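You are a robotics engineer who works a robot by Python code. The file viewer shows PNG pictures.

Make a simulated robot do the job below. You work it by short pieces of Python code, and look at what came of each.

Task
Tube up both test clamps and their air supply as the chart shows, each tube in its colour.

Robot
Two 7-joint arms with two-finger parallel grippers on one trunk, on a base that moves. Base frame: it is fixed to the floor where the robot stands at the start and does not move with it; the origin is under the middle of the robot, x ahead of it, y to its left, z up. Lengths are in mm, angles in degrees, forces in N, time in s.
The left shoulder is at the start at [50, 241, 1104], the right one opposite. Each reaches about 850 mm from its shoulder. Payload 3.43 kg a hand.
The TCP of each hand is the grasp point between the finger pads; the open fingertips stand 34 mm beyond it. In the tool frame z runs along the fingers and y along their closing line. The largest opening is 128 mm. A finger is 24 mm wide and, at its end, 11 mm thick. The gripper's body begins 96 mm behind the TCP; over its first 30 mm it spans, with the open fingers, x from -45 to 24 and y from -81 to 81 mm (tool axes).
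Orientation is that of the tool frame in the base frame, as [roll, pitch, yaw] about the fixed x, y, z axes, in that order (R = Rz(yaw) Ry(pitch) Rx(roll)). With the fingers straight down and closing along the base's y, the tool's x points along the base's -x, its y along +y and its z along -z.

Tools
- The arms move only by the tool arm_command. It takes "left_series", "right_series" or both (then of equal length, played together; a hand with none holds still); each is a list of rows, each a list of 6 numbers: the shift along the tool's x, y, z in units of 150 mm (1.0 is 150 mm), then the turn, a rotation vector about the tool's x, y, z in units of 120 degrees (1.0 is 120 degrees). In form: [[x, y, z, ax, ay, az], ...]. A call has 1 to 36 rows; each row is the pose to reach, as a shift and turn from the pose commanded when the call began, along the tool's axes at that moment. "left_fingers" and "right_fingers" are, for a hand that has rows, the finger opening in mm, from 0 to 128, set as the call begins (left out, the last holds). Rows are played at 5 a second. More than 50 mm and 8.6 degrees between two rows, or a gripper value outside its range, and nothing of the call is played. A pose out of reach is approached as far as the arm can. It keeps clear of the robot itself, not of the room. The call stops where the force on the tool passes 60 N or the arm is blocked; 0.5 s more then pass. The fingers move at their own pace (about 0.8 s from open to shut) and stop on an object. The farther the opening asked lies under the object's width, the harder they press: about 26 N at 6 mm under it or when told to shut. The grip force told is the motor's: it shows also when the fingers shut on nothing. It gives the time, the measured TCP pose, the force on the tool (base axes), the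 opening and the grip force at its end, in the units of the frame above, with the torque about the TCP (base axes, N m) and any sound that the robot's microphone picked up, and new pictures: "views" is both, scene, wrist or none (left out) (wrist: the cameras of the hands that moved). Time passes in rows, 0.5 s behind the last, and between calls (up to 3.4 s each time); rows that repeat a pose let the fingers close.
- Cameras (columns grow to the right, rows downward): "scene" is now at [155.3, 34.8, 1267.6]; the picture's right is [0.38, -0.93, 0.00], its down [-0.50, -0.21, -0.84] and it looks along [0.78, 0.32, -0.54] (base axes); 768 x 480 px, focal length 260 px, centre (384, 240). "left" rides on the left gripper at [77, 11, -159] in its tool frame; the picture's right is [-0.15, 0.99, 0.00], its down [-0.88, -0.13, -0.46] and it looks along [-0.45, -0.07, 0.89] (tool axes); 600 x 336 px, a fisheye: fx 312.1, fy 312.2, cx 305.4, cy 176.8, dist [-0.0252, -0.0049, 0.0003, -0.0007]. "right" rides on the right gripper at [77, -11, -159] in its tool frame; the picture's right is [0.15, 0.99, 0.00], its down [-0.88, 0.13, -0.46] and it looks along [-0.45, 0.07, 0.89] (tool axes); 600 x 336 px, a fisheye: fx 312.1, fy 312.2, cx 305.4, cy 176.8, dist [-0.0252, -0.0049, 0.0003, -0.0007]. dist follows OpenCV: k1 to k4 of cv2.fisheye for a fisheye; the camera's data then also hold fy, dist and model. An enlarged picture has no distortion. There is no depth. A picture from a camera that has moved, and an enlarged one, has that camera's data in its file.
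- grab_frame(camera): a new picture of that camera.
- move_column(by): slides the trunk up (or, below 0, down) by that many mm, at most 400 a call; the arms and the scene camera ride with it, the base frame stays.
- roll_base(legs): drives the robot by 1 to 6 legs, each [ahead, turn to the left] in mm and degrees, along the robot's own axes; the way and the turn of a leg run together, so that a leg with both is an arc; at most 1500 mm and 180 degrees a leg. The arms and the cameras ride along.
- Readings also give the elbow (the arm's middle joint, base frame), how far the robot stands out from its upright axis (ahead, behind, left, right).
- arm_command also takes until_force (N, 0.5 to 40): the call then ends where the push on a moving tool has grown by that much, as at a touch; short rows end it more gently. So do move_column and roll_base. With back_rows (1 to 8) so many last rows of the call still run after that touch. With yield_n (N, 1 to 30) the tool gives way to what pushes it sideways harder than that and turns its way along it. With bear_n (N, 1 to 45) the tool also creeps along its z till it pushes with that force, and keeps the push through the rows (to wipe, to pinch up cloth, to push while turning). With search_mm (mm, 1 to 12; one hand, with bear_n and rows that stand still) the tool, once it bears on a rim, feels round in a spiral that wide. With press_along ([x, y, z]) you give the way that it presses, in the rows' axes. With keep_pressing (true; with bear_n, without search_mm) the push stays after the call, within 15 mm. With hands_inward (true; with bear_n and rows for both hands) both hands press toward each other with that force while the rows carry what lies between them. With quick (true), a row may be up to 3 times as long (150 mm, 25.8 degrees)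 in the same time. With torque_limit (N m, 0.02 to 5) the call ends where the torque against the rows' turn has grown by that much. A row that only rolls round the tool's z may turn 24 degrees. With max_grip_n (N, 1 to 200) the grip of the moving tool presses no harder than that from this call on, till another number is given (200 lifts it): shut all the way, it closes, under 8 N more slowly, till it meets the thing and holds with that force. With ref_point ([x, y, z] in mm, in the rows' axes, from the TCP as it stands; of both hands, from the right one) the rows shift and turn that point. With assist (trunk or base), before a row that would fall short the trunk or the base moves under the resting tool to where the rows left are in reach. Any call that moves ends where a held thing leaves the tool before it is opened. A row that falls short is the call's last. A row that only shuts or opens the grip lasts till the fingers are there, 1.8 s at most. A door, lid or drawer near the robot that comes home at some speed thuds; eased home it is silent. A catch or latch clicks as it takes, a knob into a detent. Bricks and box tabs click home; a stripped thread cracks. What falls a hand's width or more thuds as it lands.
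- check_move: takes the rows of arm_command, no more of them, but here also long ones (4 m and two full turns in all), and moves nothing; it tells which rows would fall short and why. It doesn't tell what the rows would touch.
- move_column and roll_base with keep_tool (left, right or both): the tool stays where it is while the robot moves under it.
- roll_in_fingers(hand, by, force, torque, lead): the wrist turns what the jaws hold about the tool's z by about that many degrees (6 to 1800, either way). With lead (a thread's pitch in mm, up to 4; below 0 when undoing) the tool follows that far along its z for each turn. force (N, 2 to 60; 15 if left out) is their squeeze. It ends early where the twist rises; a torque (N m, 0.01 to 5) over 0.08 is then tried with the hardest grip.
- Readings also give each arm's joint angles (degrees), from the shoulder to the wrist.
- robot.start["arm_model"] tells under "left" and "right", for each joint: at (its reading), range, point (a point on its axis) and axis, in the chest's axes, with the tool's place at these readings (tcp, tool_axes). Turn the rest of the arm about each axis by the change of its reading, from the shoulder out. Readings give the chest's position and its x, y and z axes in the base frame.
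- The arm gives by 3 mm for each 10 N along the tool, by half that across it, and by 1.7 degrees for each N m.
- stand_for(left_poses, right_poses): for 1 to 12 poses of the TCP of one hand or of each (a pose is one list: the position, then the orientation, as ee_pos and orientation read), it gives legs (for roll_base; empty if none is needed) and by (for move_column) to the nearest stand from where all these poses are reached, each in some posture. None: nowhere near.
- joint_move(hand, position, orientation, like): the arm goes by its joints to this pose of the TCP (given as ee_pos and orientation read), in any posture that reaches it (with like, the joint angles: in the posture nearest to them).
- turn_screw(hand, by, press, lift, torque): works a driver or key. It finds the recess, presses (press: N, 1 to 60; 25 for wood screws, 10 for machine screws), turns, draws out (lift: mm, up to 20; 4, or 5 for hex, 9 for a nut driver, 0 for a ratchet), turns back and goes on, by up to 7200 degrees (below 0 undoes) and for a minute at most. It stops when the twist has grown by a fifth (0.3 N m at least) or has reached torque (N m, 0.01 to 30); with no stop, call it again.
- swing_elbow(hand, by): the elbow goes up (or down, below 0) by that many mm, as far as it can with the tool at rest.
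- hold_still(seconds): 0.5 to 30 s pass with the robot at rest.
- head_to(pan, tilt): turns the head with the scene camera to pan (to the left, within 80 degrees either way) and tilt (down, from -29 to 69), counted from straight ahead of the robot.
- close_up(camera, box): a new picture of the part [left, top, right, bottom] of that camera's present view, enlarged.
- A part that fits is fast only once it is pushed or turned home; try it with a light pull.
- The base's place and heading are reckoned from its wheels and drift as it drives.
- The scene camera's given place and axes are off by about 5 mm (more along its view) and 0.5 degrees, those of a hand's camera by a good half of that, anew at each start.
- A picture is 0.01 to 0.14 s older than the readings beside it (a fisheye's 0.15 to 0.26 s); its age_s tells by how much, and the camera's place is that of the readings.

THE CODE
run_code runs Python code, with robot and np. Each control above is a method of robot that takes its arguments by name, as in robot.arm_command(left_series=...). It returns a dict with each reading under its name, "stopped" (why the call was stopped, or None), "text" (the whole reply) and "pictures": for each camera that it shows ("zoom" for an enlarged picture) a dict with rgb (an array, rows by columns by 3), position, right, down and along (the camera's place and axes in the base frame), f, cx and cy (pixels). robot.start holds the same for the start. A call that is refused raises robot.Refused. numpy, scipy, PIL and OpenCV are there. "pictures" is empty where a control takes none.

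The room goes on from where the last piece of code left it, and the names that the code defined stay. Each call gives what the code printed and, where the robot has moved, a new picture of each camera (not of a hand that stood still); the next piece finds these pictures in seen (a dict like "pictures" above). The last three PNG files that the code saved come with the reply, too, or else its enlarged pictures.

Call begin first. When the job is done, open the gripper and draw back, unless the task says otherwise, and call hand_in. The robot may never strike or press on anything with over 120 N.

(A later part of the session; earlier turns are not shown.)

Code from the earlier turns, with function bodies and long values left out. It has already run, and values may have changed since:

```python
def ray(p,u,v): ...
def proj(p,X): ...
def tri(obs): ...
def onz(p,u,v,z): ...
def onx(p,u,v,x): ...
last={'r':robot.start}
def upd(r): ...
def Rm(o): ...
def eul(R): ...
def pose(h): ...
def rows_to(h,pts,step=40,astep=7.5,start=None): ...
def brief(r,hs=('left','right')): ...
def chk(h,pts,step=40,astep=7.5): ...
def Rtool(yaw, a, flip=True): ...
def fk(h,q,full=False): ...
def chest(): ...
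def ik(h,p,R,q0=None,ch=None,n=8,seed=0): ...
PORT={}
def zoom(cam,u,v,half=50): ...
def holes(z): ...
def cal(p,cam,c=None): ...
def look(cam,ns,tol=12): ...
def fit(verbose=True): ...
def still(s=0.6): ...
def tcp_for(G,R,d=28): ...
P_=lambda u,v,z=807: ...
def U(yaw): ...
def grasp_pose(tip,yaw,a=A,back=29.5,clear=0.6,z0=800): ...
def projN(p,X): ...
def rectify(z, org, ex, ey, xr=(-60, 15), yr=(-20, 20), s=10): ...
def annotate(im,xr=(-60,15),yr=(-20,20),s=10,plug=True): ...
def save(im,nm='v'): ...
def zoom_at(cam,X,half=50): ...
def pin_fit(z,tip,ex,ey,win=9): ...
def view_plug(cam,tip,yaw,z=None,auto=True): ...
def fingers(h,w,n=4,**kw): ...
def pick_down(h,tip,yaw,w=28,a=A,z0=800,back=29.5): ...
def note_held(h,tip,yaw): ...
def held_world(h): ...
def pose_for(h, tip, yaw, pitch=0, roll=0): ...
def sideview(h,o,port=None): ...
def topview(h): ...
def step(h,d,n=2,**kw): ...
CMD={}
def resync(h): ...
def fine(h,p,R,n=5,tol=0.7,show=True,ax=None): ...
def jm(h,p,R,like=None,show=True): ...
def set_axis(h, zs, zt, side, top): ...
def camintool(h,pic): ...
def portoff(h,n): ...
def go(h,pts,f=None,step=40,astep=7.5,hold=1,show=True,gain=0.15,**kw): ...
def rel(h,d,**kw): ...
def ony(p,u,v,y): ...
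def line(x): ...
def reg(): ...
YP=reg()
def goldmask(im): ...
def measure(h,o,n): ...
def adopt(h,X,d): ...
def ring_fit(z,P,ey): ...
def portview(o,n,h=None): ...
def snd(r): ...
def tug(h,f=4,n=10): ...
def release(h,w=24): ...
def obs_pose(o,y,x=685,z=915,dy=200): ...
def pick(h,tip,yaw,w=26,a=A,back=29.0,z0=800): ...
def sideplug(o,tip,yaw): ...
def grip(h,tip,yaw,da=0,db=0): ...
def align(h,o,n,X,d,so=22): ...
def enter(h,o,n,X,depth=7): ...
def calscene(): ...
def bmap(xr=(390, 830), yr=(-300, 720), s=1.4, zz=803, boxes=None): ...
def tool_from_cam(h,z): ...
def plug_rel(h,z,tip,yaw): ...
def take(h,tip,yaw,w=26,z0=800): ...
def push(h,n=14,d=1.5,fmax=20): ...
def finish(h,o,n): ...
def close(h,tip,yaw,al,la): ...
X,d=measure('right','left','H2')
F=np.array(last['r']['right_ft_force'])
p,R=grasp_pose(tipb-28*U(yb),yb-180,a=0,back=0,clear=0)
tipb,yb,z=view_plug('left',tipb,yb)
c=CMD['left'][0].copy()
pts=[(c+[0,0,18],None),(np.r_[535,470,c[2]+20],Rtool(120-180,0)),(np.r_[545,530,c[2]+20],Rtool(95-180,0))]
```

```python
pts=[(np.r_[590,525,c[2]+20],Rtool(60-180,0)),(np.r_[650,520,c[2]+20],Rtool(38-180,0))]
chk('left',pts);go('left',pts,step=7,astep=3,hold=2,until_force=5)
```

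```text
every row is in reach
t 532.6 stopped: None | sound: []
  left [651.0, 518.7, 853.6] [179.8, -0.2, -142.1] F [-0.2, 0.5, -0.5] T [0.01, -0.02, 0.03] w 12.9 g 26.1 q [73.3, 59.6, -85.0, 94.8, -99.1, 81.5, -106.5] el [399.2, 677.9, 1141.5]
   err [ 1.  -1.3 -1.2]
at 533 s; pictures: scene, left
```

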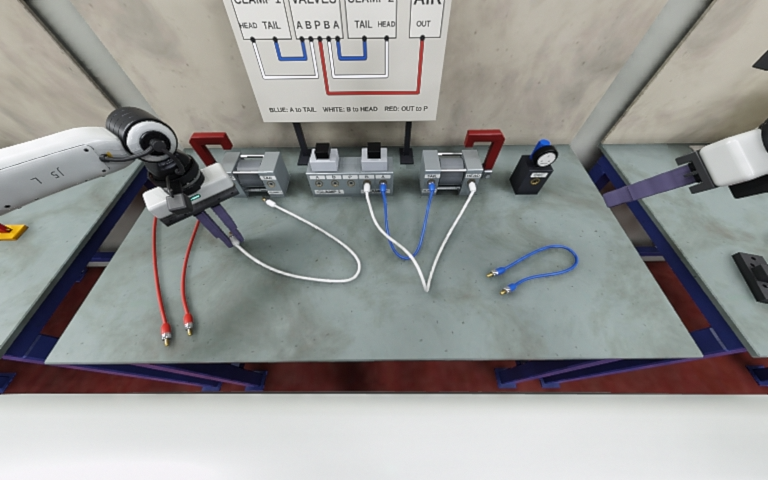

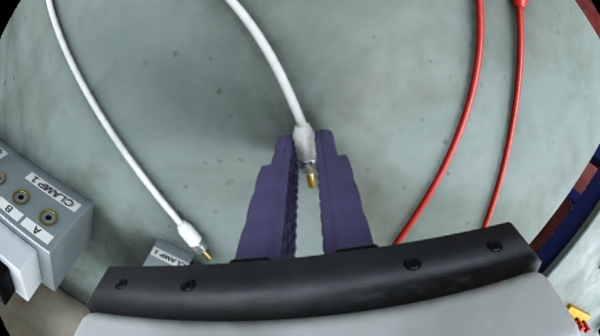

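```python
rel('left',[0,0,-16],step=5,show=False);rel('left',[0,0,-7],step=1.5,until_force=3,show=False)
fingers('left',30)
go('left',[(CMD['left'][0]+[0,0,60],None)],step=15,hold=2)
```

```text
t 535.2 stopped: stopped in row 5 (left hand): the force on the tool changed by as much as was asked; the commanded pose now lies on the row's line, as far along as the tool got | sound: []
  left [648.5, 520.3, 834.4] [179.9, -0.2, -141.9] F [0.0, -0.4, 0.3] T [0.0, 0.0, 0.01] w 12.9 g 25.8 q [71.2, 59.2, -85.7, 93.9, -100.3, 79.1, -106.6] el [399.6, 671.9, 1132.7]
   err [-1.6  0.5  2.8]
t 536.5 stopped: None | sound: []
  left [648.4, 520.3, 834.4] [179.9, -0.2, -141.9] F [-0.3, 0.1, 1.0] T [0.09, 0.05, -0.03] w 29.9 g 0.0 q [71.2, 59.2, -85.7, 93.9, -100.3, 79.1, -106.6] el [399.6, 671.9, 1132.7]
t 537.8 stopped: None | sound: []
  left [650.7, 518.8, 895.4] [179.9, -0.2, -141.9] F [-1.9, 0.0, 0.3] T [-0.04, -0.03, -0.01] w 29.9 g 0.1 q [76.6, 60.8, -82.5, 96.9, -96.8, 86.9, -106.1] el [396.8, 679.5, 1150.3]
   err [ 2.2 -1.5  1. ]
at 538 s; pictures: scene, left
```

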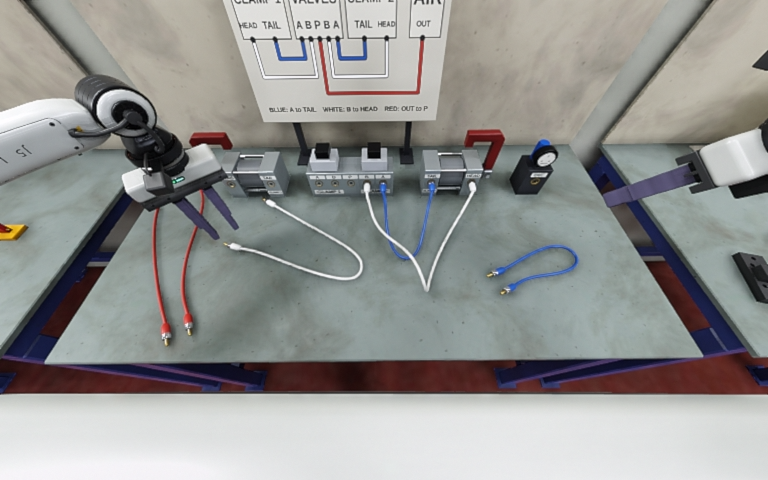

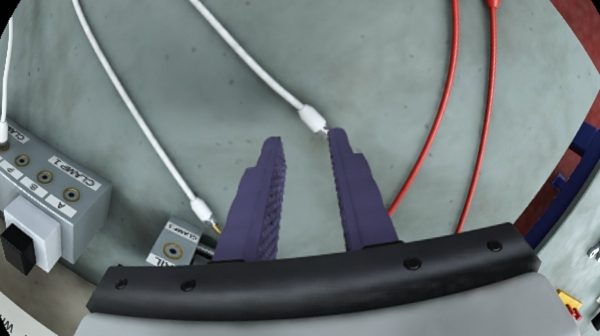

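```python
sc=cal(seen['scene'],'scene');t1=onz(sc,224,244.5,807);t2=onz(sc,241,248.5,807);dd=t1-t2;yaw=np.degrees(np.arctan2(dd[1],dd[0]));print(t1,yaw,np.linalg.norm(dd))
p,R=grasp_pose(t1,yaw)
pts=[([640,510,920],Rtool(-40,5)),(p+[0,0,80],R),(p+[0,0,40],R)]
chk('left',pts,astep=8);go('left',pts,f=30,hold=3,gain=.5,astep=8.2)
tip,yaw,z=view_plug('left',t1,yaw)
```

```text
[649.2 552.6 807. ] 75.66260315607165 44.32089305438651
left hand would fall short: row 24, 25, 26, 27, 28, 29 (row 24: joint 7 at its end (1 is at the shoulder); short by 0.0 mm and 99.0 degrees; another posture of the arm reaches the last pose; with assist the robot looks for a place from which the rows are in reach)
t 544.3 stopped: None | sound: []
  left [638.8, 512.3, 873.9] [-179.9, -19.8, 75.5] F [-0.9, -0.6, 0.1] T [0.02, 0.0, 0.0] w 29.9 g 0.0 q [68.0, 54.0, -79.4, 106.1, -120.2, 98.5, 126.2] el [419.2, 654.5, 1118.1]
   err [-0.2 -0.5 -2.8]
tip [653.7 551.9 807. ] yaw 72.5
at 544 s; pictures: scene, left, v58.png
```

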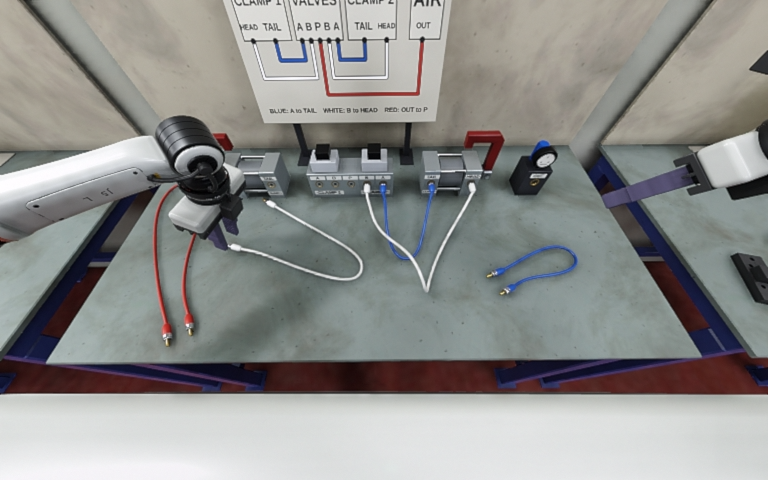

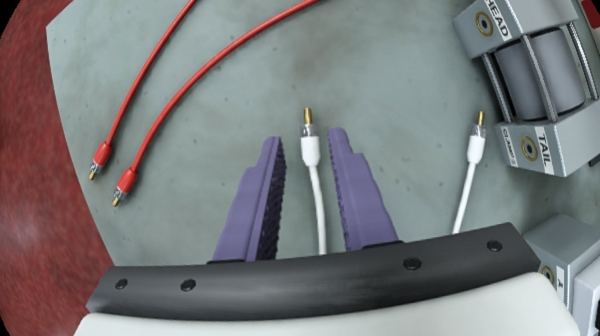

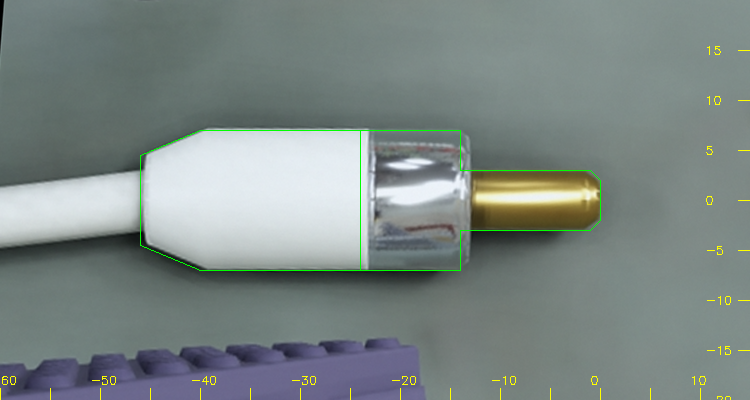

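```python
tip,yaw,al,la=take('left',tip,yaw)
assert abs(la)<5 and abs(al-29)<5
tip,yaw=close('left',tip,yaw,al,la)
pts=[(CMD['left'][0]+[0,0,20],None),pose_for('left',[700,575,845],35,0),pose_for('left',PORT['H1']-26*U(YP),YP,0)]
chk('left',pts);r=go('left',pts,step=8,astep=3,hold=3,gain=.4);print(snd(r))
for pp in [([680,250,960],Rtool(70,65)),([650,230,960],Rtool(65,65)),([680,280,950],Rtool(70,65))]:
    print(ik('right',*pp,q0=last['r']['right_joint angles'],n=0)[0])
```

```text
t 548.9 stopped: stopped in row 7 (left hand): the force on the tool changed by as much as was asked; the commanded pose now lies on the row's line, as far along as the tool got | sound: []
  left [642.8, 512.9, 837.2] [-179.9, -19.8, 72.1] F [-0.1, -0.6, -0.3] T [-0.01, 0.04, 0.01] w 26.0 g 0.0 q [64.4, 53.2, -81.4, 103.9, -124.2, 93.1, 123.8] el [413.6, 653.7, 1103.2]
   err [ 1.3 -0.3  5.1]
touch dz [ 1.3 -0.3  1.1]
tip [653.4 551.1 807. ] yaw 72.4
rel 28.7 2.2 0.2
t 551.1 stopped: None | sound: []
  left [641.9, 513.4, 836.3] [-180.0, -19.8, 72.8] F [0.5, -0.4, -0.3] T [-0.02, 0.02, 0.01] w 12.9 g 26.4 q [64.3, 53.2, -81.3, 103.7, -124.1, 93.2, 124.1] el [413.6, 653.7, 1103.2]
tip [653.5 552.  807. ] yaw 72.4
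rel [27.8  1.  -0.3]
every row is in reach
t 557.5 stopped: None | sound: []
  left [732.6, 564.1, 878.5] [180.0, -20.4, 1.1] F [0.1, -0.2, -0.4] T [0.01, -0.03, 0.04] w 12.9 g 25.6 q [71.9, 63.7, -81.5, 92.3, -109.3, 65.0, 32.9] el [380.4, 685.0, 1145.0]
   err [-2.6  0.9 -0.8]
[]
(np.float64(0.13659496227898246), np.float64(0.0035951142168009426), np.float64(30.253298742232374), array([  92.4,   30. , -116.7,  102.9,  -10. ,   -2.9,  -82.5]), array([ 509.3, -204.2, 1189.2]))
(np.float64(0.14397649352696382), np.float64(0.002677283933028759), np.float64(29.823105603599032), array([  86.8,   37.1, -111. ,  114.2,   11.8,  -14.5, -108.6]), array([ 489.4, -236.7, 1164.8]))
(np.float64(0.1317544696639472), np.float64(0.0030886463042691685), np.float64(31.83858578315683), array([  89.8,   25. , -115.2,   99.8,   -1.6,   -5.2,  -90.8]), array([ 520.4, -179.3, 1177.1]))
at 558 s; pictures: scene, left, v59.png, v60.png
```

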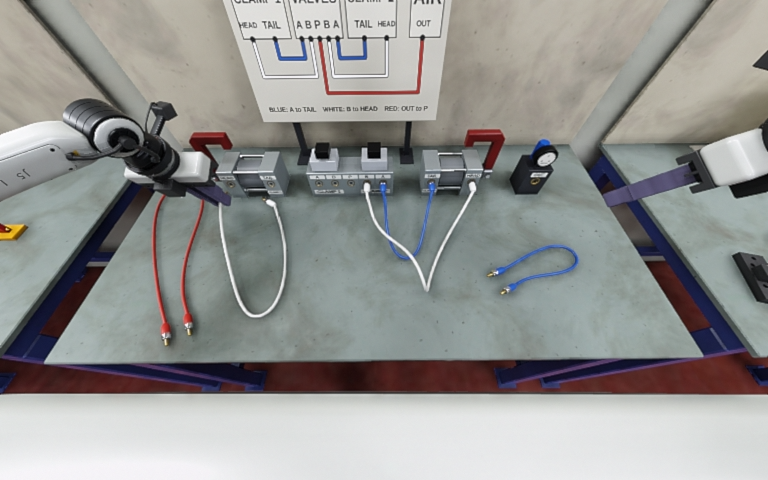

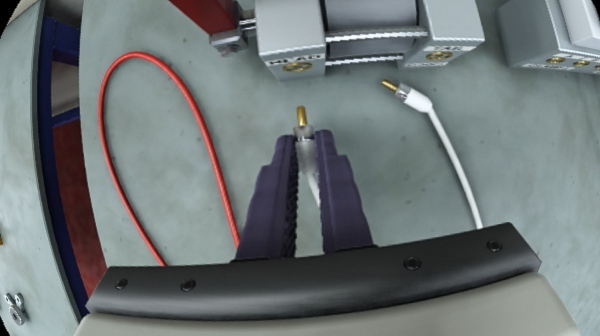

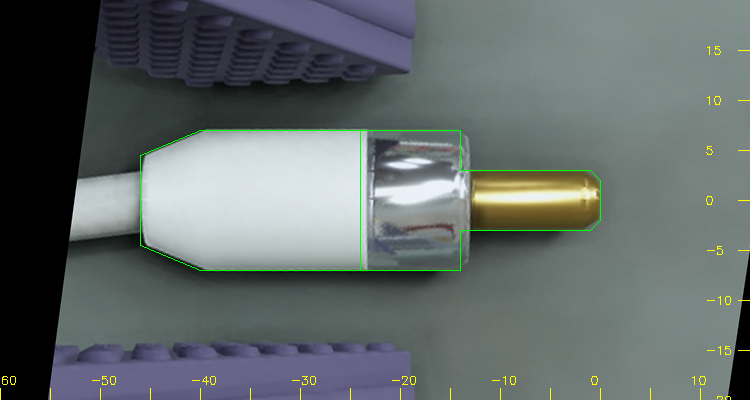

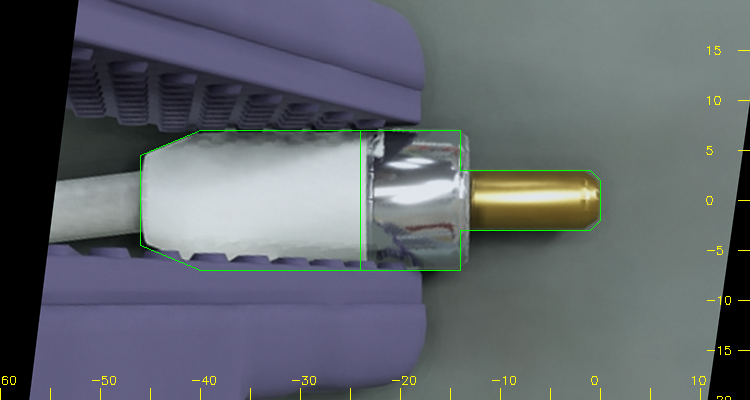

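```python
pts=[([640,-60,1000],Rtool(70,50)),([680,220,960],Rtool(85,65))]
print(ik('right',*pts[1],q0=last['r']['right_joint angles'],n=0)[0])
rr=chk('right',pts)
assert 'every row' in rr['text']
go('right',pts,hold=3,f=110,step=30)
X,d=measure('left','right','H1')
```

```text
(np.float64(0.010531597550352512), np.float64(0.00488999103290625), np.float64(52.1568945482076), array([ 57.9,  33.4, -67.9,  91.8, -70.1,  42.7, -52.7]), array([ 463.8, -219.5, 1049.9]))
every row is in reach
t 561.8 stopped: None | sound: []
  right [682.3, 219.9, 961.8] [179.9, -65.3, 85.0] F [0.0, 0.2, -0.6] T [-0.01, 0.0, 0.03] w 109.4 g 0.0 q [81.9, 34.9, -101.9, 91.2, -30.0, 26.6, -76.9] el [493.2, -224.9, 1147.7]
   err [ 2.3 -0.1  1.8]
left ring [ 1.9  0.8  5.8 19.6] pin a,b,ang,w [-26.    1.1   0.4   5.7]
right ring [ 2.3 -0.8  7.1 22.3] pin a,b,ang,w [-27.3   1.3   1.2   6.3]
tip off (along,left,up) [-26.    1.1   0.7] pitch 1.1 yaw 0.3
at 562 s; pictures: scene, right, v61.png
```

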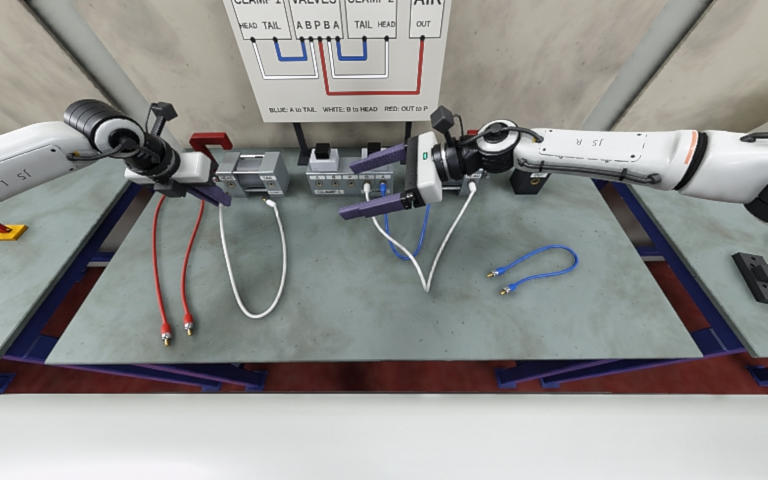

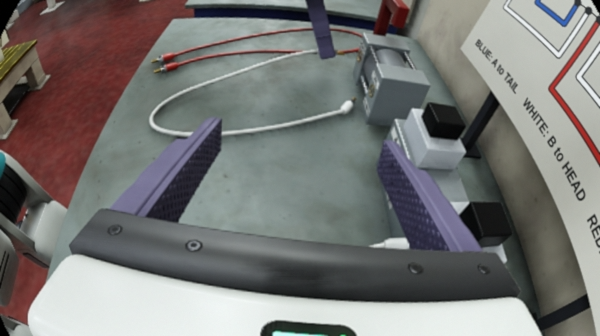

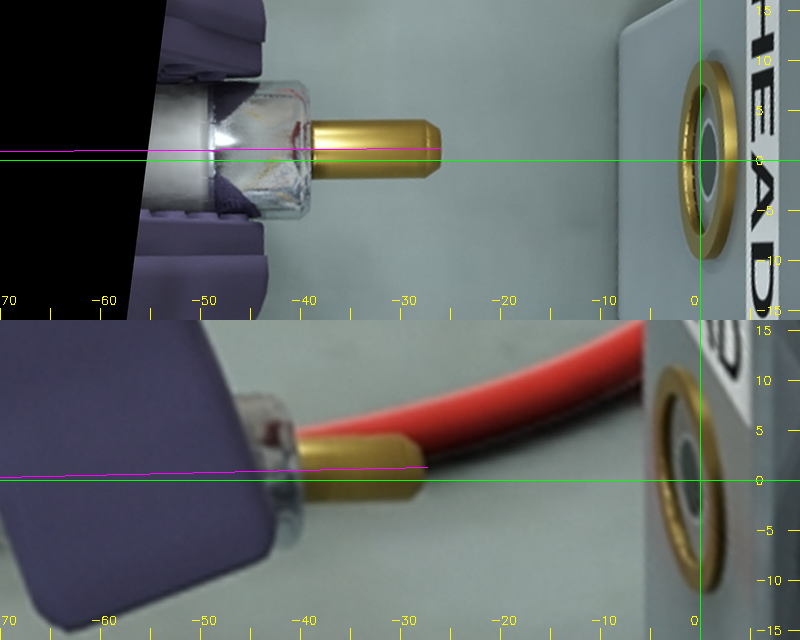

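```python
enter('left','right','H1',X)
F=np.array(last['r']['left_ft_force'])
if not last['r']['stopped'] and -F[0]<7: finish('left','right','H1')
```

```text
t 565.9 stopped: None | sound: []
  left [766.4, 562.2, 878.2] [179.9, -20.4, 1.0] F [-4.5, -1.8, 2.0] T [-0.06, 0.01, -0.08] w 12.9 g 26.1 q [72.5, 58.2, -80.8, 83.6, -108.1, 65.2, 28.8] el [408.2, 671.5, 1136.1]
   err [-0.8 -0.6 -0.1]
[]
0 [766.7 562.1 877.9] [-2.7 -0.5  2. ] 12.9 []
1 [767.2 562.5 878.2] [-3.9 -1.5  1.6] 12.9 []
2 [768.  562.2 878.4] [-4.3 -1.5  1.4] 12.9 []
3 [769.5 561.9 877.9] [-7.6 -2.3  2.5] 12.9 []
4 [770.  561.9 878. ] [-10.1  -3.4   2.5] 12.9 []
5 [770.4 562.5 878. ] [-12.3  -2.1   4. ] 12.9 []
6 [771.5 563.2 878.1] [-14.2  -2.6   3.4] 12.9 []
7 [773.5 561.9 878. ] [-9.9 -3.   3.3] 12.9 ['heard: snap']
8 [774.  561.9 878.1] [-11.3  -2.    4.6] 12.9 []
9 [775.  561.3 878.5] [-14.6  -2.7   5.3] 12.9 []
10 [775.1 561.3 878.6] [-16.8  -1.9   4.9] 12.9 []
11 [775.3 561.4 878.8] [-20.5  -4.2   6.7] 12.9 []
tug 4 [775.1 561.4 878.6] [-10.7, -4.7, 3.0] []
tug 4 [774.6 561.3 878.1] [-3.1, -1.5, 1.7] []
tug 2.0 [774.5 561.3 878. ] [-0.8, -1.0, 1.8] []
tug 1.3 [774.5 562.9 877.7] [2.1, -2.5, 0.8] []
tug 0.8 [774.4 562.9 877.6] [3.3, -3.0, 0.9] []
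moved in tug -0.8999999999999773
reseat [-8.0, -1.7, 2.1] []
[0.0, -0.5, 0.0]
t 585.8 stopped: None | sound: []
  left [774.7, 563.1, 877.9] [-179.9, -20.4, 1.1] F [-0.1, -0.7, 0.6] T [-0.01, -0.01, -0.01] w 22.0 g 0.1 q [72.6, 56.7, -80.3, 81.1, -108.0, 65.4, 27.7] el [411.6, 664.3, 1134.0]
[]
t 588.3 stopped: None | sound: []
  left [727.3, 562.0, 958.5] [-179.9, -20.4, 1.1] F [-0.1, -0.2, -0.4] T [-0.01, -0.01, 0.0] w 22.0 g 0.0 q [78.2, 66.0, -76.4, 96.4, -105.0, 75.8, 31.9] el [373.3, 691.0, 1162.9]
   err [ 1.1 -0.9  0.8]
[]
at 588 s; pictures: scene, left, v62.png, v63.png
```

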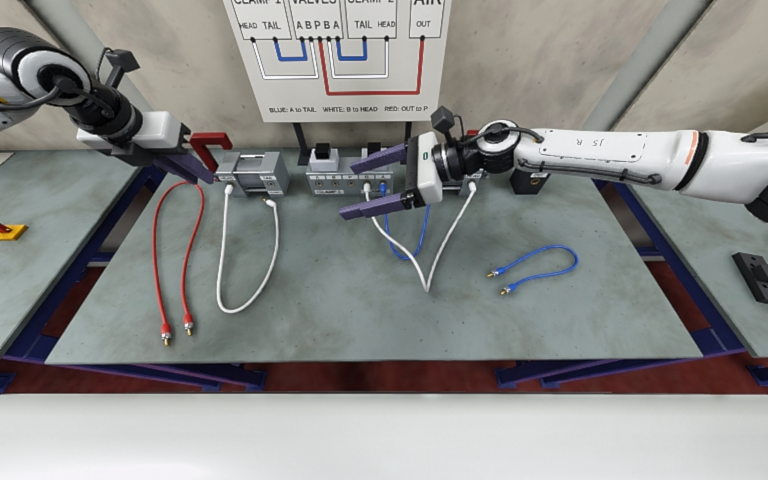

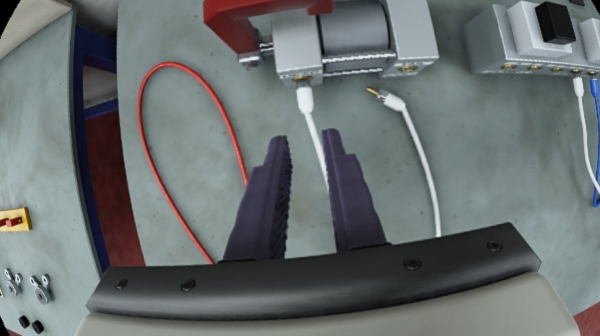

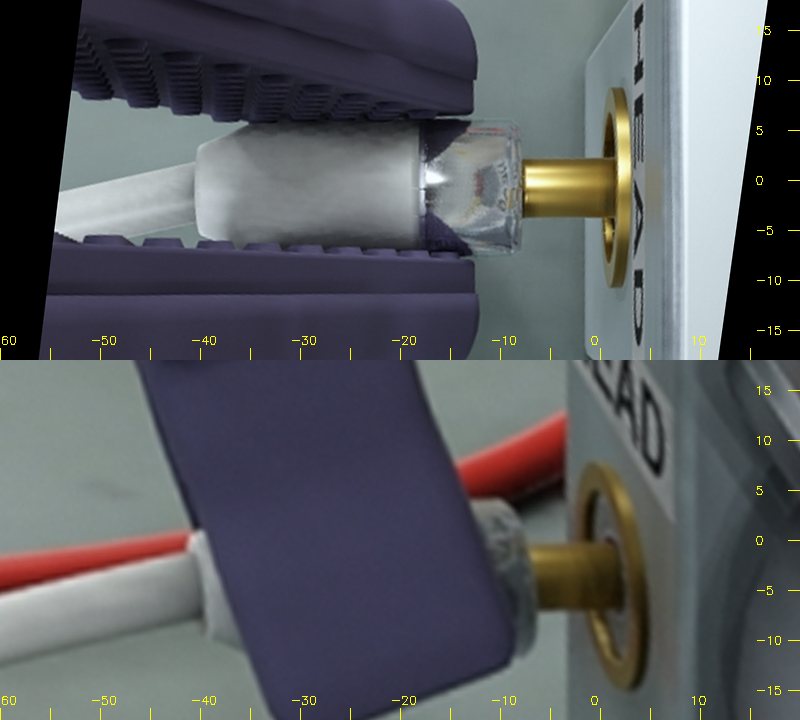

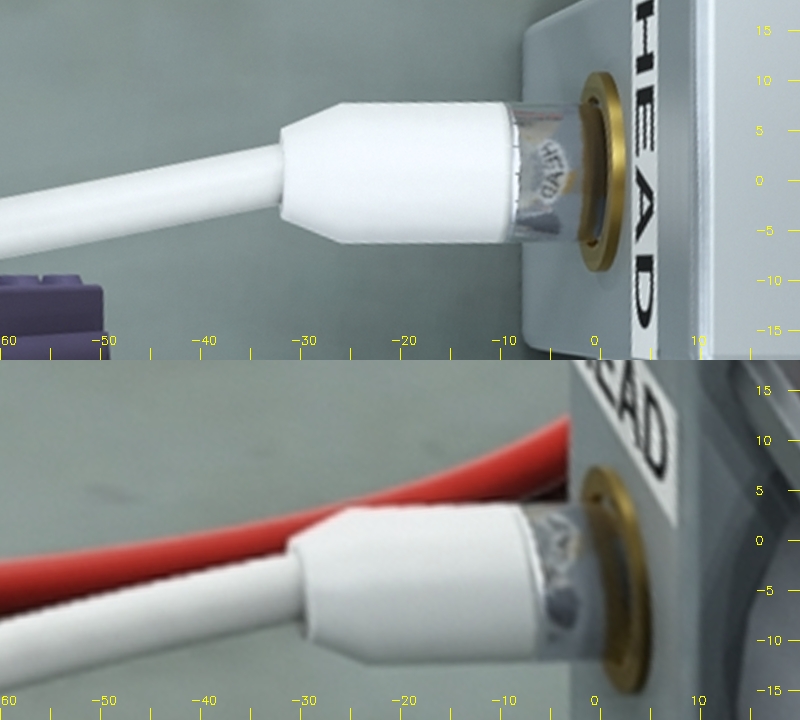

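```python
pc=cal(seen['left'],'left');s1=onz(pc,411,127,804);s2=onz(pc,425,165,803);print(onz(pc,403,109,807),s1,s2)
go('right',[([685,60,950],Rtool(72,65))],hold=2)
dd=s1-s2;yw=np.degrees(np.arctan2(dd[1],dd[0]));G=onz(pc,420,150,803);print(G,yw)
p,R=grasp_pose(G,yw,a=3,back=0,clear=0)
pts=[(p+[0,0,100],R),(p+[0,0,30],R)]
chk('left',pts);go('left',pts,f=26,hold=3,gain=.5)
z=zoom_at('left',G+10*U(yw),70);save(annotate(rectify(z,G,U(yw),U(yw+90),(-40,80),(-30,50),s=7)[0],(-40,80),(-30,50),s=7,plug=False))
```

```text
[766.3 463.3 807. ] [746.3 455.7 804. ] [703.2 443.  803. ]
t 589.9 stopped: None | sound: []
  right [685.8, 60.3, 950.1] [-179.9, -65.3, 71.9] F [-0.6, 0.0, -0.7] T [-0.03, -0.01, 0.0] w 109.4 g 0.1 q [76.3, 59.7, -98.7, 100.4, -28.7, 27.7, -83.3] el [400.1, -320.9, 1149.4]
   err [0.8 0.3 0.1]
[720.3 447.6 803. ] 16.435247546918927
every row is in reach
t 591.7 stopped: None | sound: []
  left [719.4, 448.2, 867.2] [-179.5, -2.6, 16.2] F [0.3, -0.5, -0.4] T [0.02, 0.0, -0.04] w 26.1 g 0.0 q [73.1, 42.8, -80.3, 82.2, -104.4, 85.4, 55.2] el [463.7, 614.9, 1126.4]
   err [0.8 1.2 2.6]
at 592 s; pictures: scene, right, left, v64.png
```

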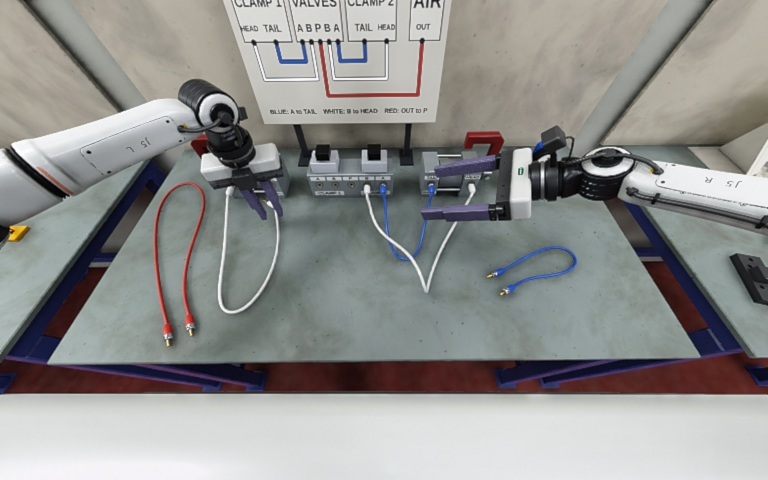

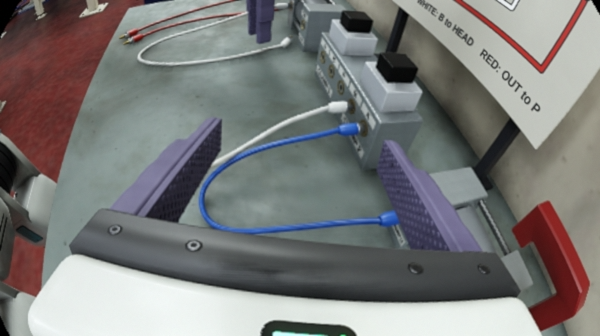

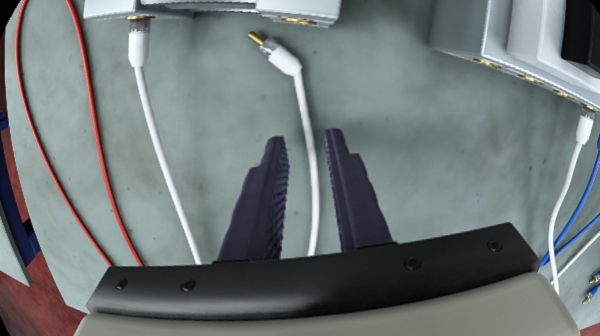

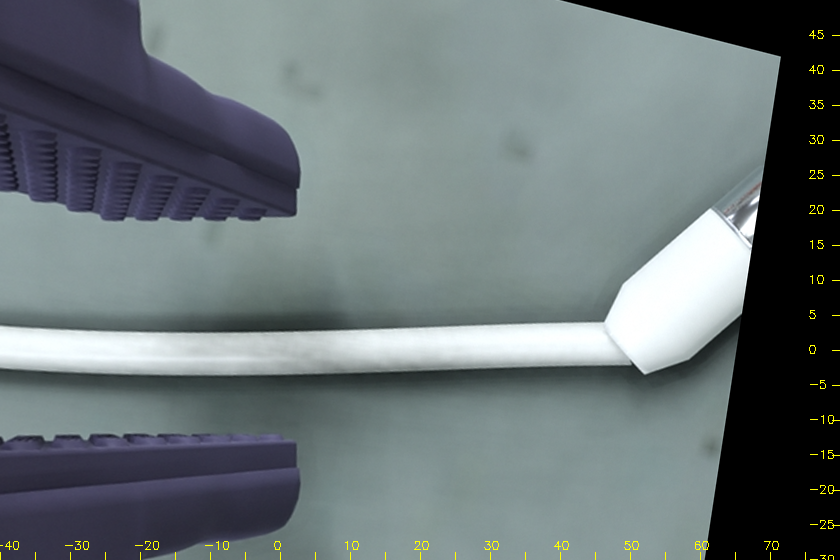

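```python
pick('left',G,yw,w=20,a=3,back=0)
rel('left',[0,0,0.4],show=False)
fingers('left',0,7,max_grip_n=12)
c=CMD['left'][0].copy();R2=Rtool(-12,3)
pts=[(c+[-25,-8,5],None),(c+[-30,-20,70],Rtool(8,3)),(np.r_[712,372,c[2]+70],R2)]
chk('left',pts);go('left',pts,step=7,astep=3,hold=4)
pts=[(np.r_[712,372,c[2]+42],R2),(np.r_[690,374,c[2]+35],R2),(np.r_[668,376,c[2]+15],R2),(np.r_[652,378,c[2]+2],R2)]
go('left',pts,step=6,astep=3,hold=2)
fingers('left',20)
go('left',[(CMD['left'][0]+[0,0,70],None)],step=15,max_grip_n=200,hold=2)
```

```text
t 595.8 stopped: stopped in row 5 (left hand): the force on the tool changed by as much as was asked; the commanded pose now lies on the row's line, as far along as the tool got | sound: []
  left [717.6, 445.9, 834.0] [179.9, -3.0, 16.2] F [0.7, -1.1, 0.5] T [-0.02, 0.0, -0.01] w 19.8 g 0.1 q [70.3, 42.7, -81.9, 81.2, -105.8, 80.7, 55.1] el [460.7, 613.1, 1113.2]
   err [-1.  -1.1  3.4]
touch dz [-1.  -1.1 -0.6]
t 599.0 stopped: None | sound: []
  left [718.6, 446.5, 834.7] [-179.9, -3.0, 16.4] F [0.6, 0.6, 2.7] T [-0.04, -0.02, -0.05] w 5.5 g 11.3 q [70.4, 42.4, -82.0, 81.1, -106.1, 80.9, 55.5] el [461.2, 613.1, 1114.0]
every row is in reach
t 604.5 stopped: None | sound: []
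  left [713.7, 373.8, 904.1] [-179.7, -2.9, -11.5] F [0.1, -0.7, 0.2] T [0.02, -0.02, 0.02] w 5.5 g 11.0 q [77.2, 36.7, -80.5, 86.2, -102.3, 88.9, 37.3] el [487.1, 587.1, 1139.4]
   err [ 1.7  1.8 -0.3]
t 608.6 stopped: None | sound: []
  left [652.6, 378.6, 836.1] [-179.7, -2.8, -11.9] F [-0.4, 0.2, 0.2] T [0.02, 0.0, 0.01] w 5.5 g 11.3 q [68.9, 43.2, -83.8, 99.0, -108.6, 82.4, 44.3] el [459.3, 614.9, 1104.6]
   err [ 0.6  0.6 -0.3]
t 609.8 stopped: None | sound: []
  left [652.6, 378.7, 836.1] [-179.7, -2.8, -11.9] F [0.5, 0.2, 0.4] T [-0.03, -0.01, 0.02] w 19.9 g 0.1 q [68.9, 43.2, -83.8, 99.0, -108.6, 82.4, 44.3] el [459.3, 614.9, 1104.6]
t 611.3 stopped: None | sound: []
  left [653.9, 376.7, 906.4] [-179.7, -2.8, -11.9] F [0.6, 0.0, -0.5] T [-0.03, 0.03, 0.01] w 19.9 g 0.1 q [75.4, 44.0, -80.6, 102.2, -102.6, 89.6, 45.5] el [463.9, 619.4, 1138.2]
   err [ 1.8 -1.4  0. ]
at 611 s; pictures: scene, left
```

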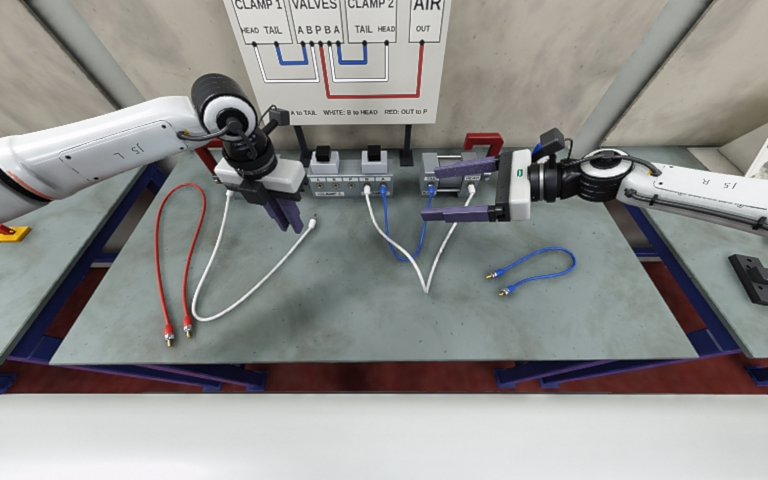

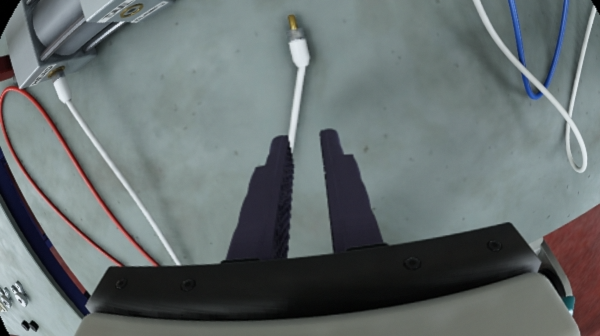

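```python
pc=cal(seen['left'],'left');t1=onz(pc,291,14,807);t2=onz(pc,303,66,807);dd=t1-t2;yaw=np.degrees(np.arctan2(dd[1],dd[0]));print(t1,yaw,np.linalg.norm(dd))
p,R=grasp_pose(t1,yaw)
pts=[(p+[0,0,60],R),(p+[0,0,40],R)]
chk('left',pts);go('left',pts,f=30,hold=3,gain=.5)
tip,yaw,z=view_plug('left',t1,yaw)
assert np.linalg.norm(tip-t1)<8
tip,yaw,al,la=take('left',tip,yaw)
assert abs(la)<5 and abs(al-29)<5
tip,yaw=close('left',tip,yaw,al,la)
pts=[(CMD['left'][0]+[0,0,25],None),pose_for('left',[762,320,850],YP,0),pose_for('left',PORT['B1']-26*U(YP),YP,0)]
chk('left',pts);r=go('left',pts,step=7,astep=3,hold=3,gain=.4);print(snd(r))
X,d=measure('left','right','B1')
```

```text
[748.4 356.  807. ] -7.927746504792232 45.78828682086757
every row is in reach
t 612.8 stopped: None | sound: []
  left [707.6, 360.3, 877.0] [-179.7, -19.6, -7.6] F [0.7, -0.8, -0.2] T [-0.01, -0.01, -0.02] w 29.3 g 0.1 q [70.2, 43.5, -82.1, 103.3, -121.3, 75.8, 53.9] el [460.4, 615.8, 1114.8]
   err [-0.1 -1.4  0.3]
tip [747.4 355.2 807. ] yaw -7.3
t 617.0 stopped: stopped in row 6 (left hand): the force on the tool changed by as much as was asked; the commanded pose now lies on the row's line, as far along as the tool got | sound: []
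  left [707.4, 360.4, 835.1] [179.8, -20.0, -7.2] F [1.0, -0.5, 0.5] T [0.0, 0.0, -0.01] w 25.5 g 0.1 q [65.9, 42.7, -83.5, 100.5, -125.4, 71.0, 54.4] el [451.0, 613.0, 1097.9]
   err [0.3 0.1 3. ]
touch dz [ 0.3  0.1 -1. ]
tip [746.1 355.1 807. ] yaw -7.8
rel 27.1 0.6 -0.5
t 619.2 stopped: None | sound: []
  left [706.9, 360.2, 837.3] [-179.8, -20.0, -7.3] F [-0.3, 0.2, 0.2] T [-0.03, 0.0, -0.03] w 12.9 g 25.7 q [66.1, 42.5, -83.6, 100.6, -125.6, 71.6, 54.6] el [453.6, 613.7, 1100.0]
tip [746.3 356.8 807. ] yaw -7.2
rel [27.4  1.   0.1]
every row is in reach
t 622.9 stopped: None | sound: []
  left [740.6, 303.7, 877.4] [-179.7, -20.1, 0.2] F [-0.5, 0.7, 0.3] T [0.02, -0.03, 0.0] w 12.9 g 25.8 q [70.9, 30.0, -81.1, 92.2, -124.5, 80.5, 62.9] el [497.1, 553.4, 1107.9]
   err [ 2.6  0.5 -1.9]
[]
left ring [ 1.5 -0.6  5.4 19.6] pin a,b,ang,w [-23.3   1.2   0.    5.6]
right ring [ 1.6 -1.9 10.2 23.8] pin a,b,ang,w [-24.5  -0.1  -0.4   6.7]
tip off (along,left,up) [-23.2   1.3  -1. ] pitch -0.4 yaw 0.0
at 623 s; pictures: scene, left, v66.png, v67.png, v68.png
```

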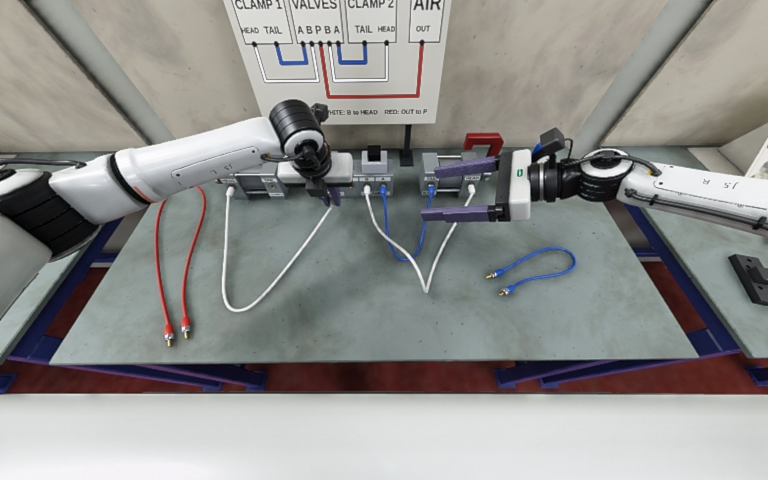

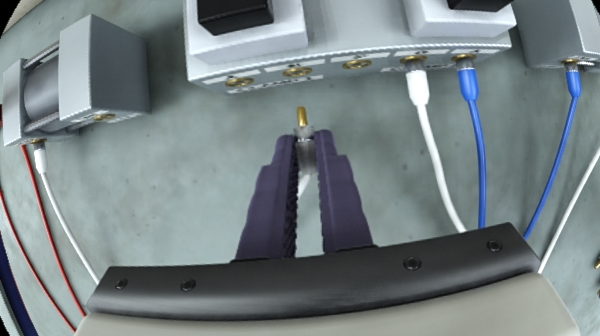

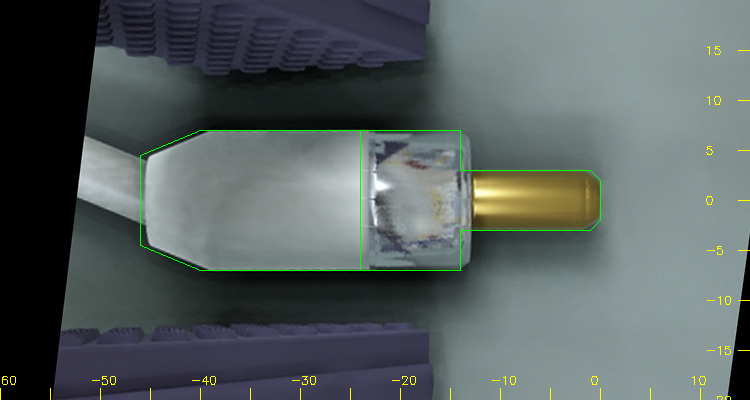

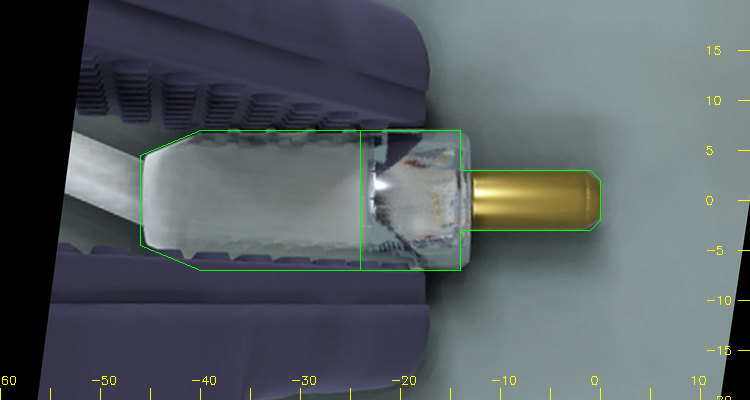

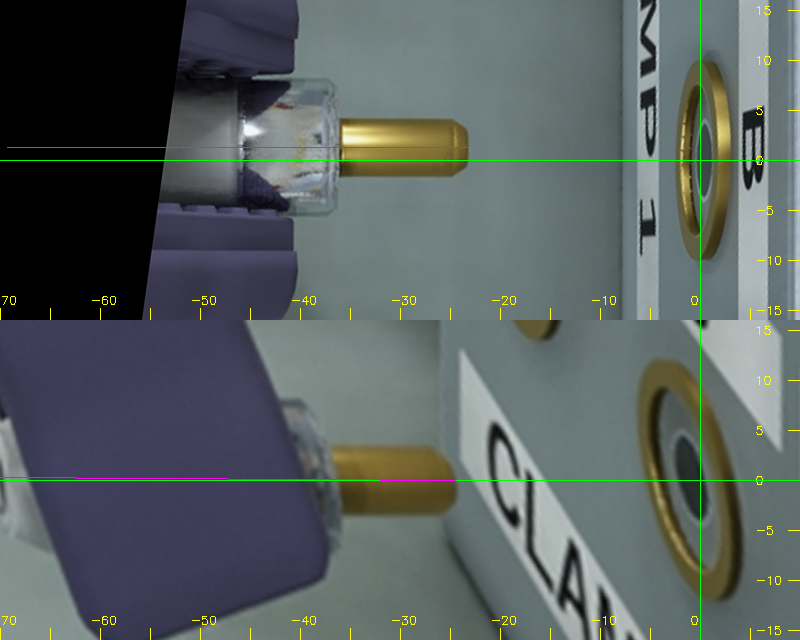

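```python
enter('left','right','B1',X)
F=np.array(last['r']['left_ft_force'])
if not last['r']['stopped'] and -F[0]<7: finish('left','right','B1')
```

```text
t 626.8 stopped: None | sound: []
  left [768.1, 302.8, 881.9] [-179.6, -19.8, 0.2] F [-2.2, 1.4, -1.2] T [0.03, 0.17, 0.03] w 12.9 g 26.2 q [72.0, 26.8, -80.5, 84.4, -123.0, 79.1, 58.3] el [506.7, 541.0, 1109.4]
   err [-1.1  0.4  2.4]
[]
0 [766.9 302.9 880.6] [-3.6  0.4 -2.1] 12.9 []
1 [769.9 301.2 879.1] [-4.1  0.3 -1.9] 12.9 []
2 [771.  302.6 881.2] [-4.5  1.9 -0.9] 12.9 []
3 [771.2 302.7 881.2] [-5.5  1.2 -1.5] 12.9 []
4 [772.1 302.5 881.4] [-8.1  1.2 -0.6] 12.9 []
5 [772.4 301.8 881.1] [-12.5   2.1   1.4] 12.9 []
6 [772.6 301.8 881.2] [-12.3   0.9   1.8] 12.9 []
7 [776.5 302.7 879.8] [-9.3  0.7 -1. ] 12.9 []
8 [776.9 302.7 879.8] [-10.1   0.3   0.1] 12.9 ['heard: snap']
9 [777.6 302.5 880.4] [-11.7   1.1   0.1] 12.9 []
10 [777.8 302.3 880.5] [-16.7   2.8   0.9] 12.9 []
11 [777.9 302.3 880.6] [-18.4   1.9   1.3] 12.9 []
12 [777.9 302.3 880.7] [-20.9   2.6   1. ] 12.9 []
tug 4 [777.7 302.4 880.4] [-15.6, 2.0, 1.7] []
tug 4 [777.5 302.5 880.2] [-6.2, -0.2, -2.1] []
tug 2.9 [777.3 302.4 879.9] [-2.7, 1.1, -0.5] []
tug 1.9 [777.1 302.1 880.1] [1.5, -0.3, -2.3] []
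tug 0.8 [776.8 302.2 879.9] [6.0, 0.0, -1.6] []
moved in tug -1.1000000000000227
reseat [-7.4, 4.4, 1.3] []
[0.2, 0.7, -0.9]
t 647.9 stopped: None | sound: []
  left [777.0, 302.1, 880.1] [-179.7, -20.1, 0.2] F [0.9, 0.0, 0.8] T [-0.01, 0.03, 0.0] w 21.8 g 0.1 q [72.1, 25.9, -80.3, 81.9, -123.0, 78.4, 56.9] el [511.6, 534.1, 1109.1]
[]
t 650.4 stopped: None | sound: []
  left [725.0, 305.5, 961.7] [-179.7, -20.1, 0.2] F [-0.7, -1.1, 0.4] T [-0.02, 0.01, -0.02] w 21.8 g 0.1 q [77.7, 31.6, -76.2, 98.7, -117.7, 90.3, 64.0] el [501.6, 561.7, 1141.1]
   err [-2.1  3.1  1.8]
[]
at 650 s; pictures: scene, left, v69.png, v70.png
```

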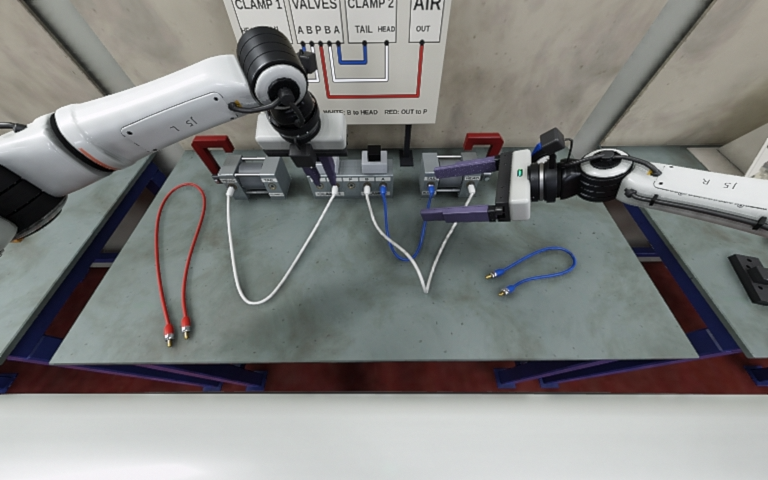

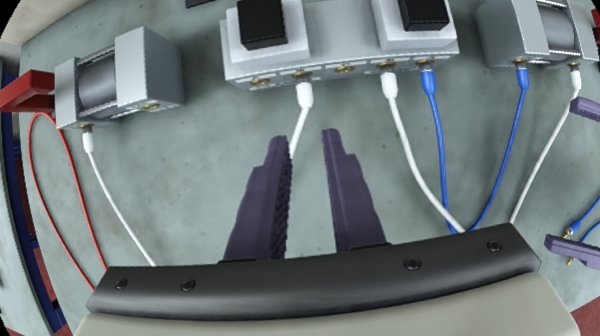

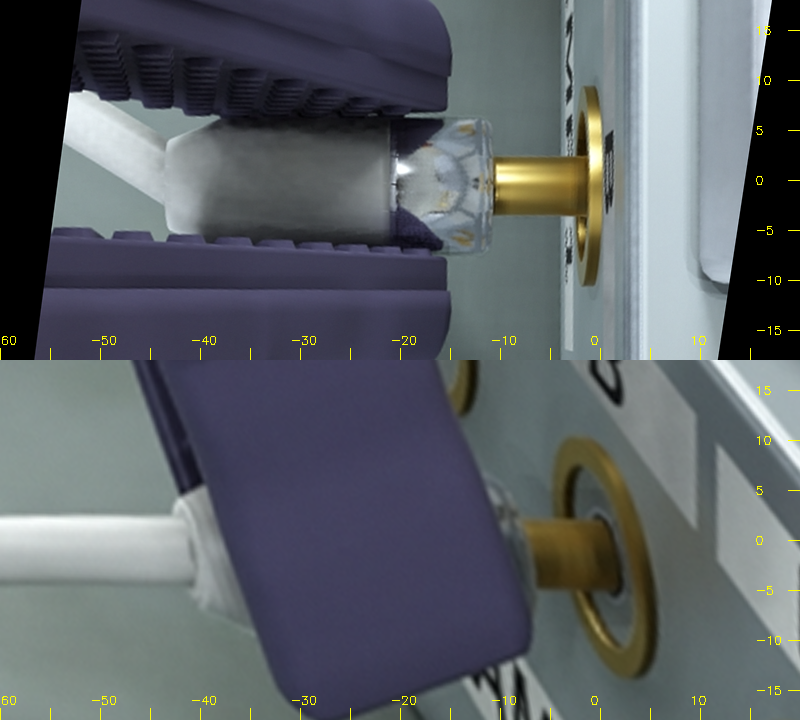

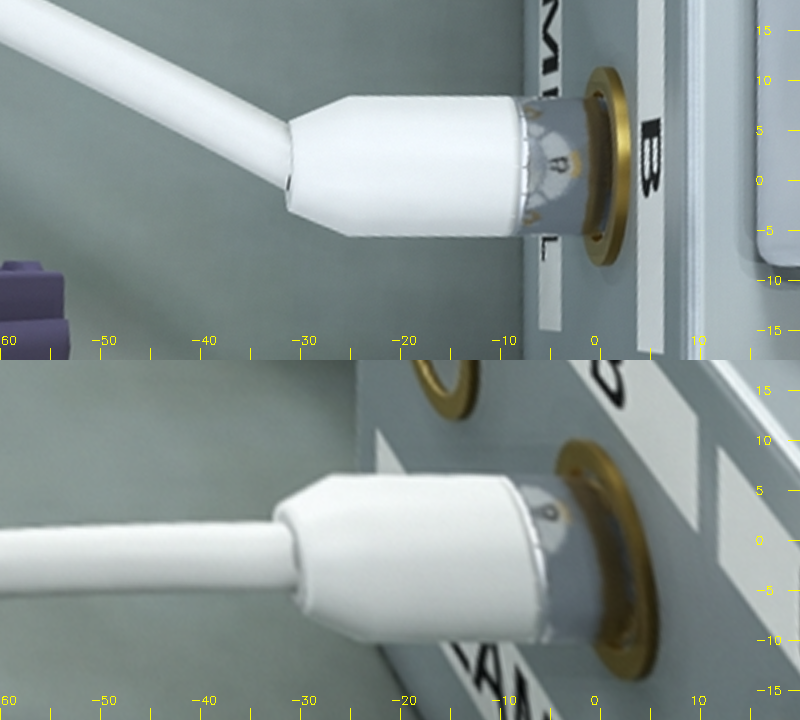

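```python
go('left',[([600,620,1030],Rtool(-30,25))],f=60)
tip=np.array([528,-58,807.]);yaw=120
p,R=grasp_pose(tip,yaw)
pts=[([600,-60,970],Rtool(100,35)),(p+[0,0,80],R),(p+[0,0,40],R)]
chk('right',pts);go('right',pts,f=30,hold=3,gain=.5)
tip,yaw,z=view_plug('right',tip,yaw)
```

```text
t 652.8 stopped: None | sound: []
  left [597.4, 619.6, 1029.2] [179.7, -25.5, -29.6] F [0.6, -0.7, 0.3] T [-0.01, 0.02, 0.0] w 59.6 g 0.0 q [73.3, 96.9, -66.1, 110.9, -78.6, 71.6, -15.7] el [221.0, 727.8, 1207.7]
   err [-2.6 -0.4 -0.8]
every row is in reach
t 655.6 stopped: None | sound: []
  right [549.1, -97.5, 875.6] [179.8, -19.8, 120.1] F [0.2, 0.3, 0.4] T [-0.02, -0.02, -0.03] w 30.0 g 0.1 q [95.2, 67.1, -114.8, 109.8, -73.9, 67.1, -84.8] el [370.3, -342.5, 1200.9]
   err [ 0.5 -3.9 -1.1]
tip [526.3 -51.7 807. ] yaw 119.4
at 656 s; pictures: scene, right, left, v71.png
```

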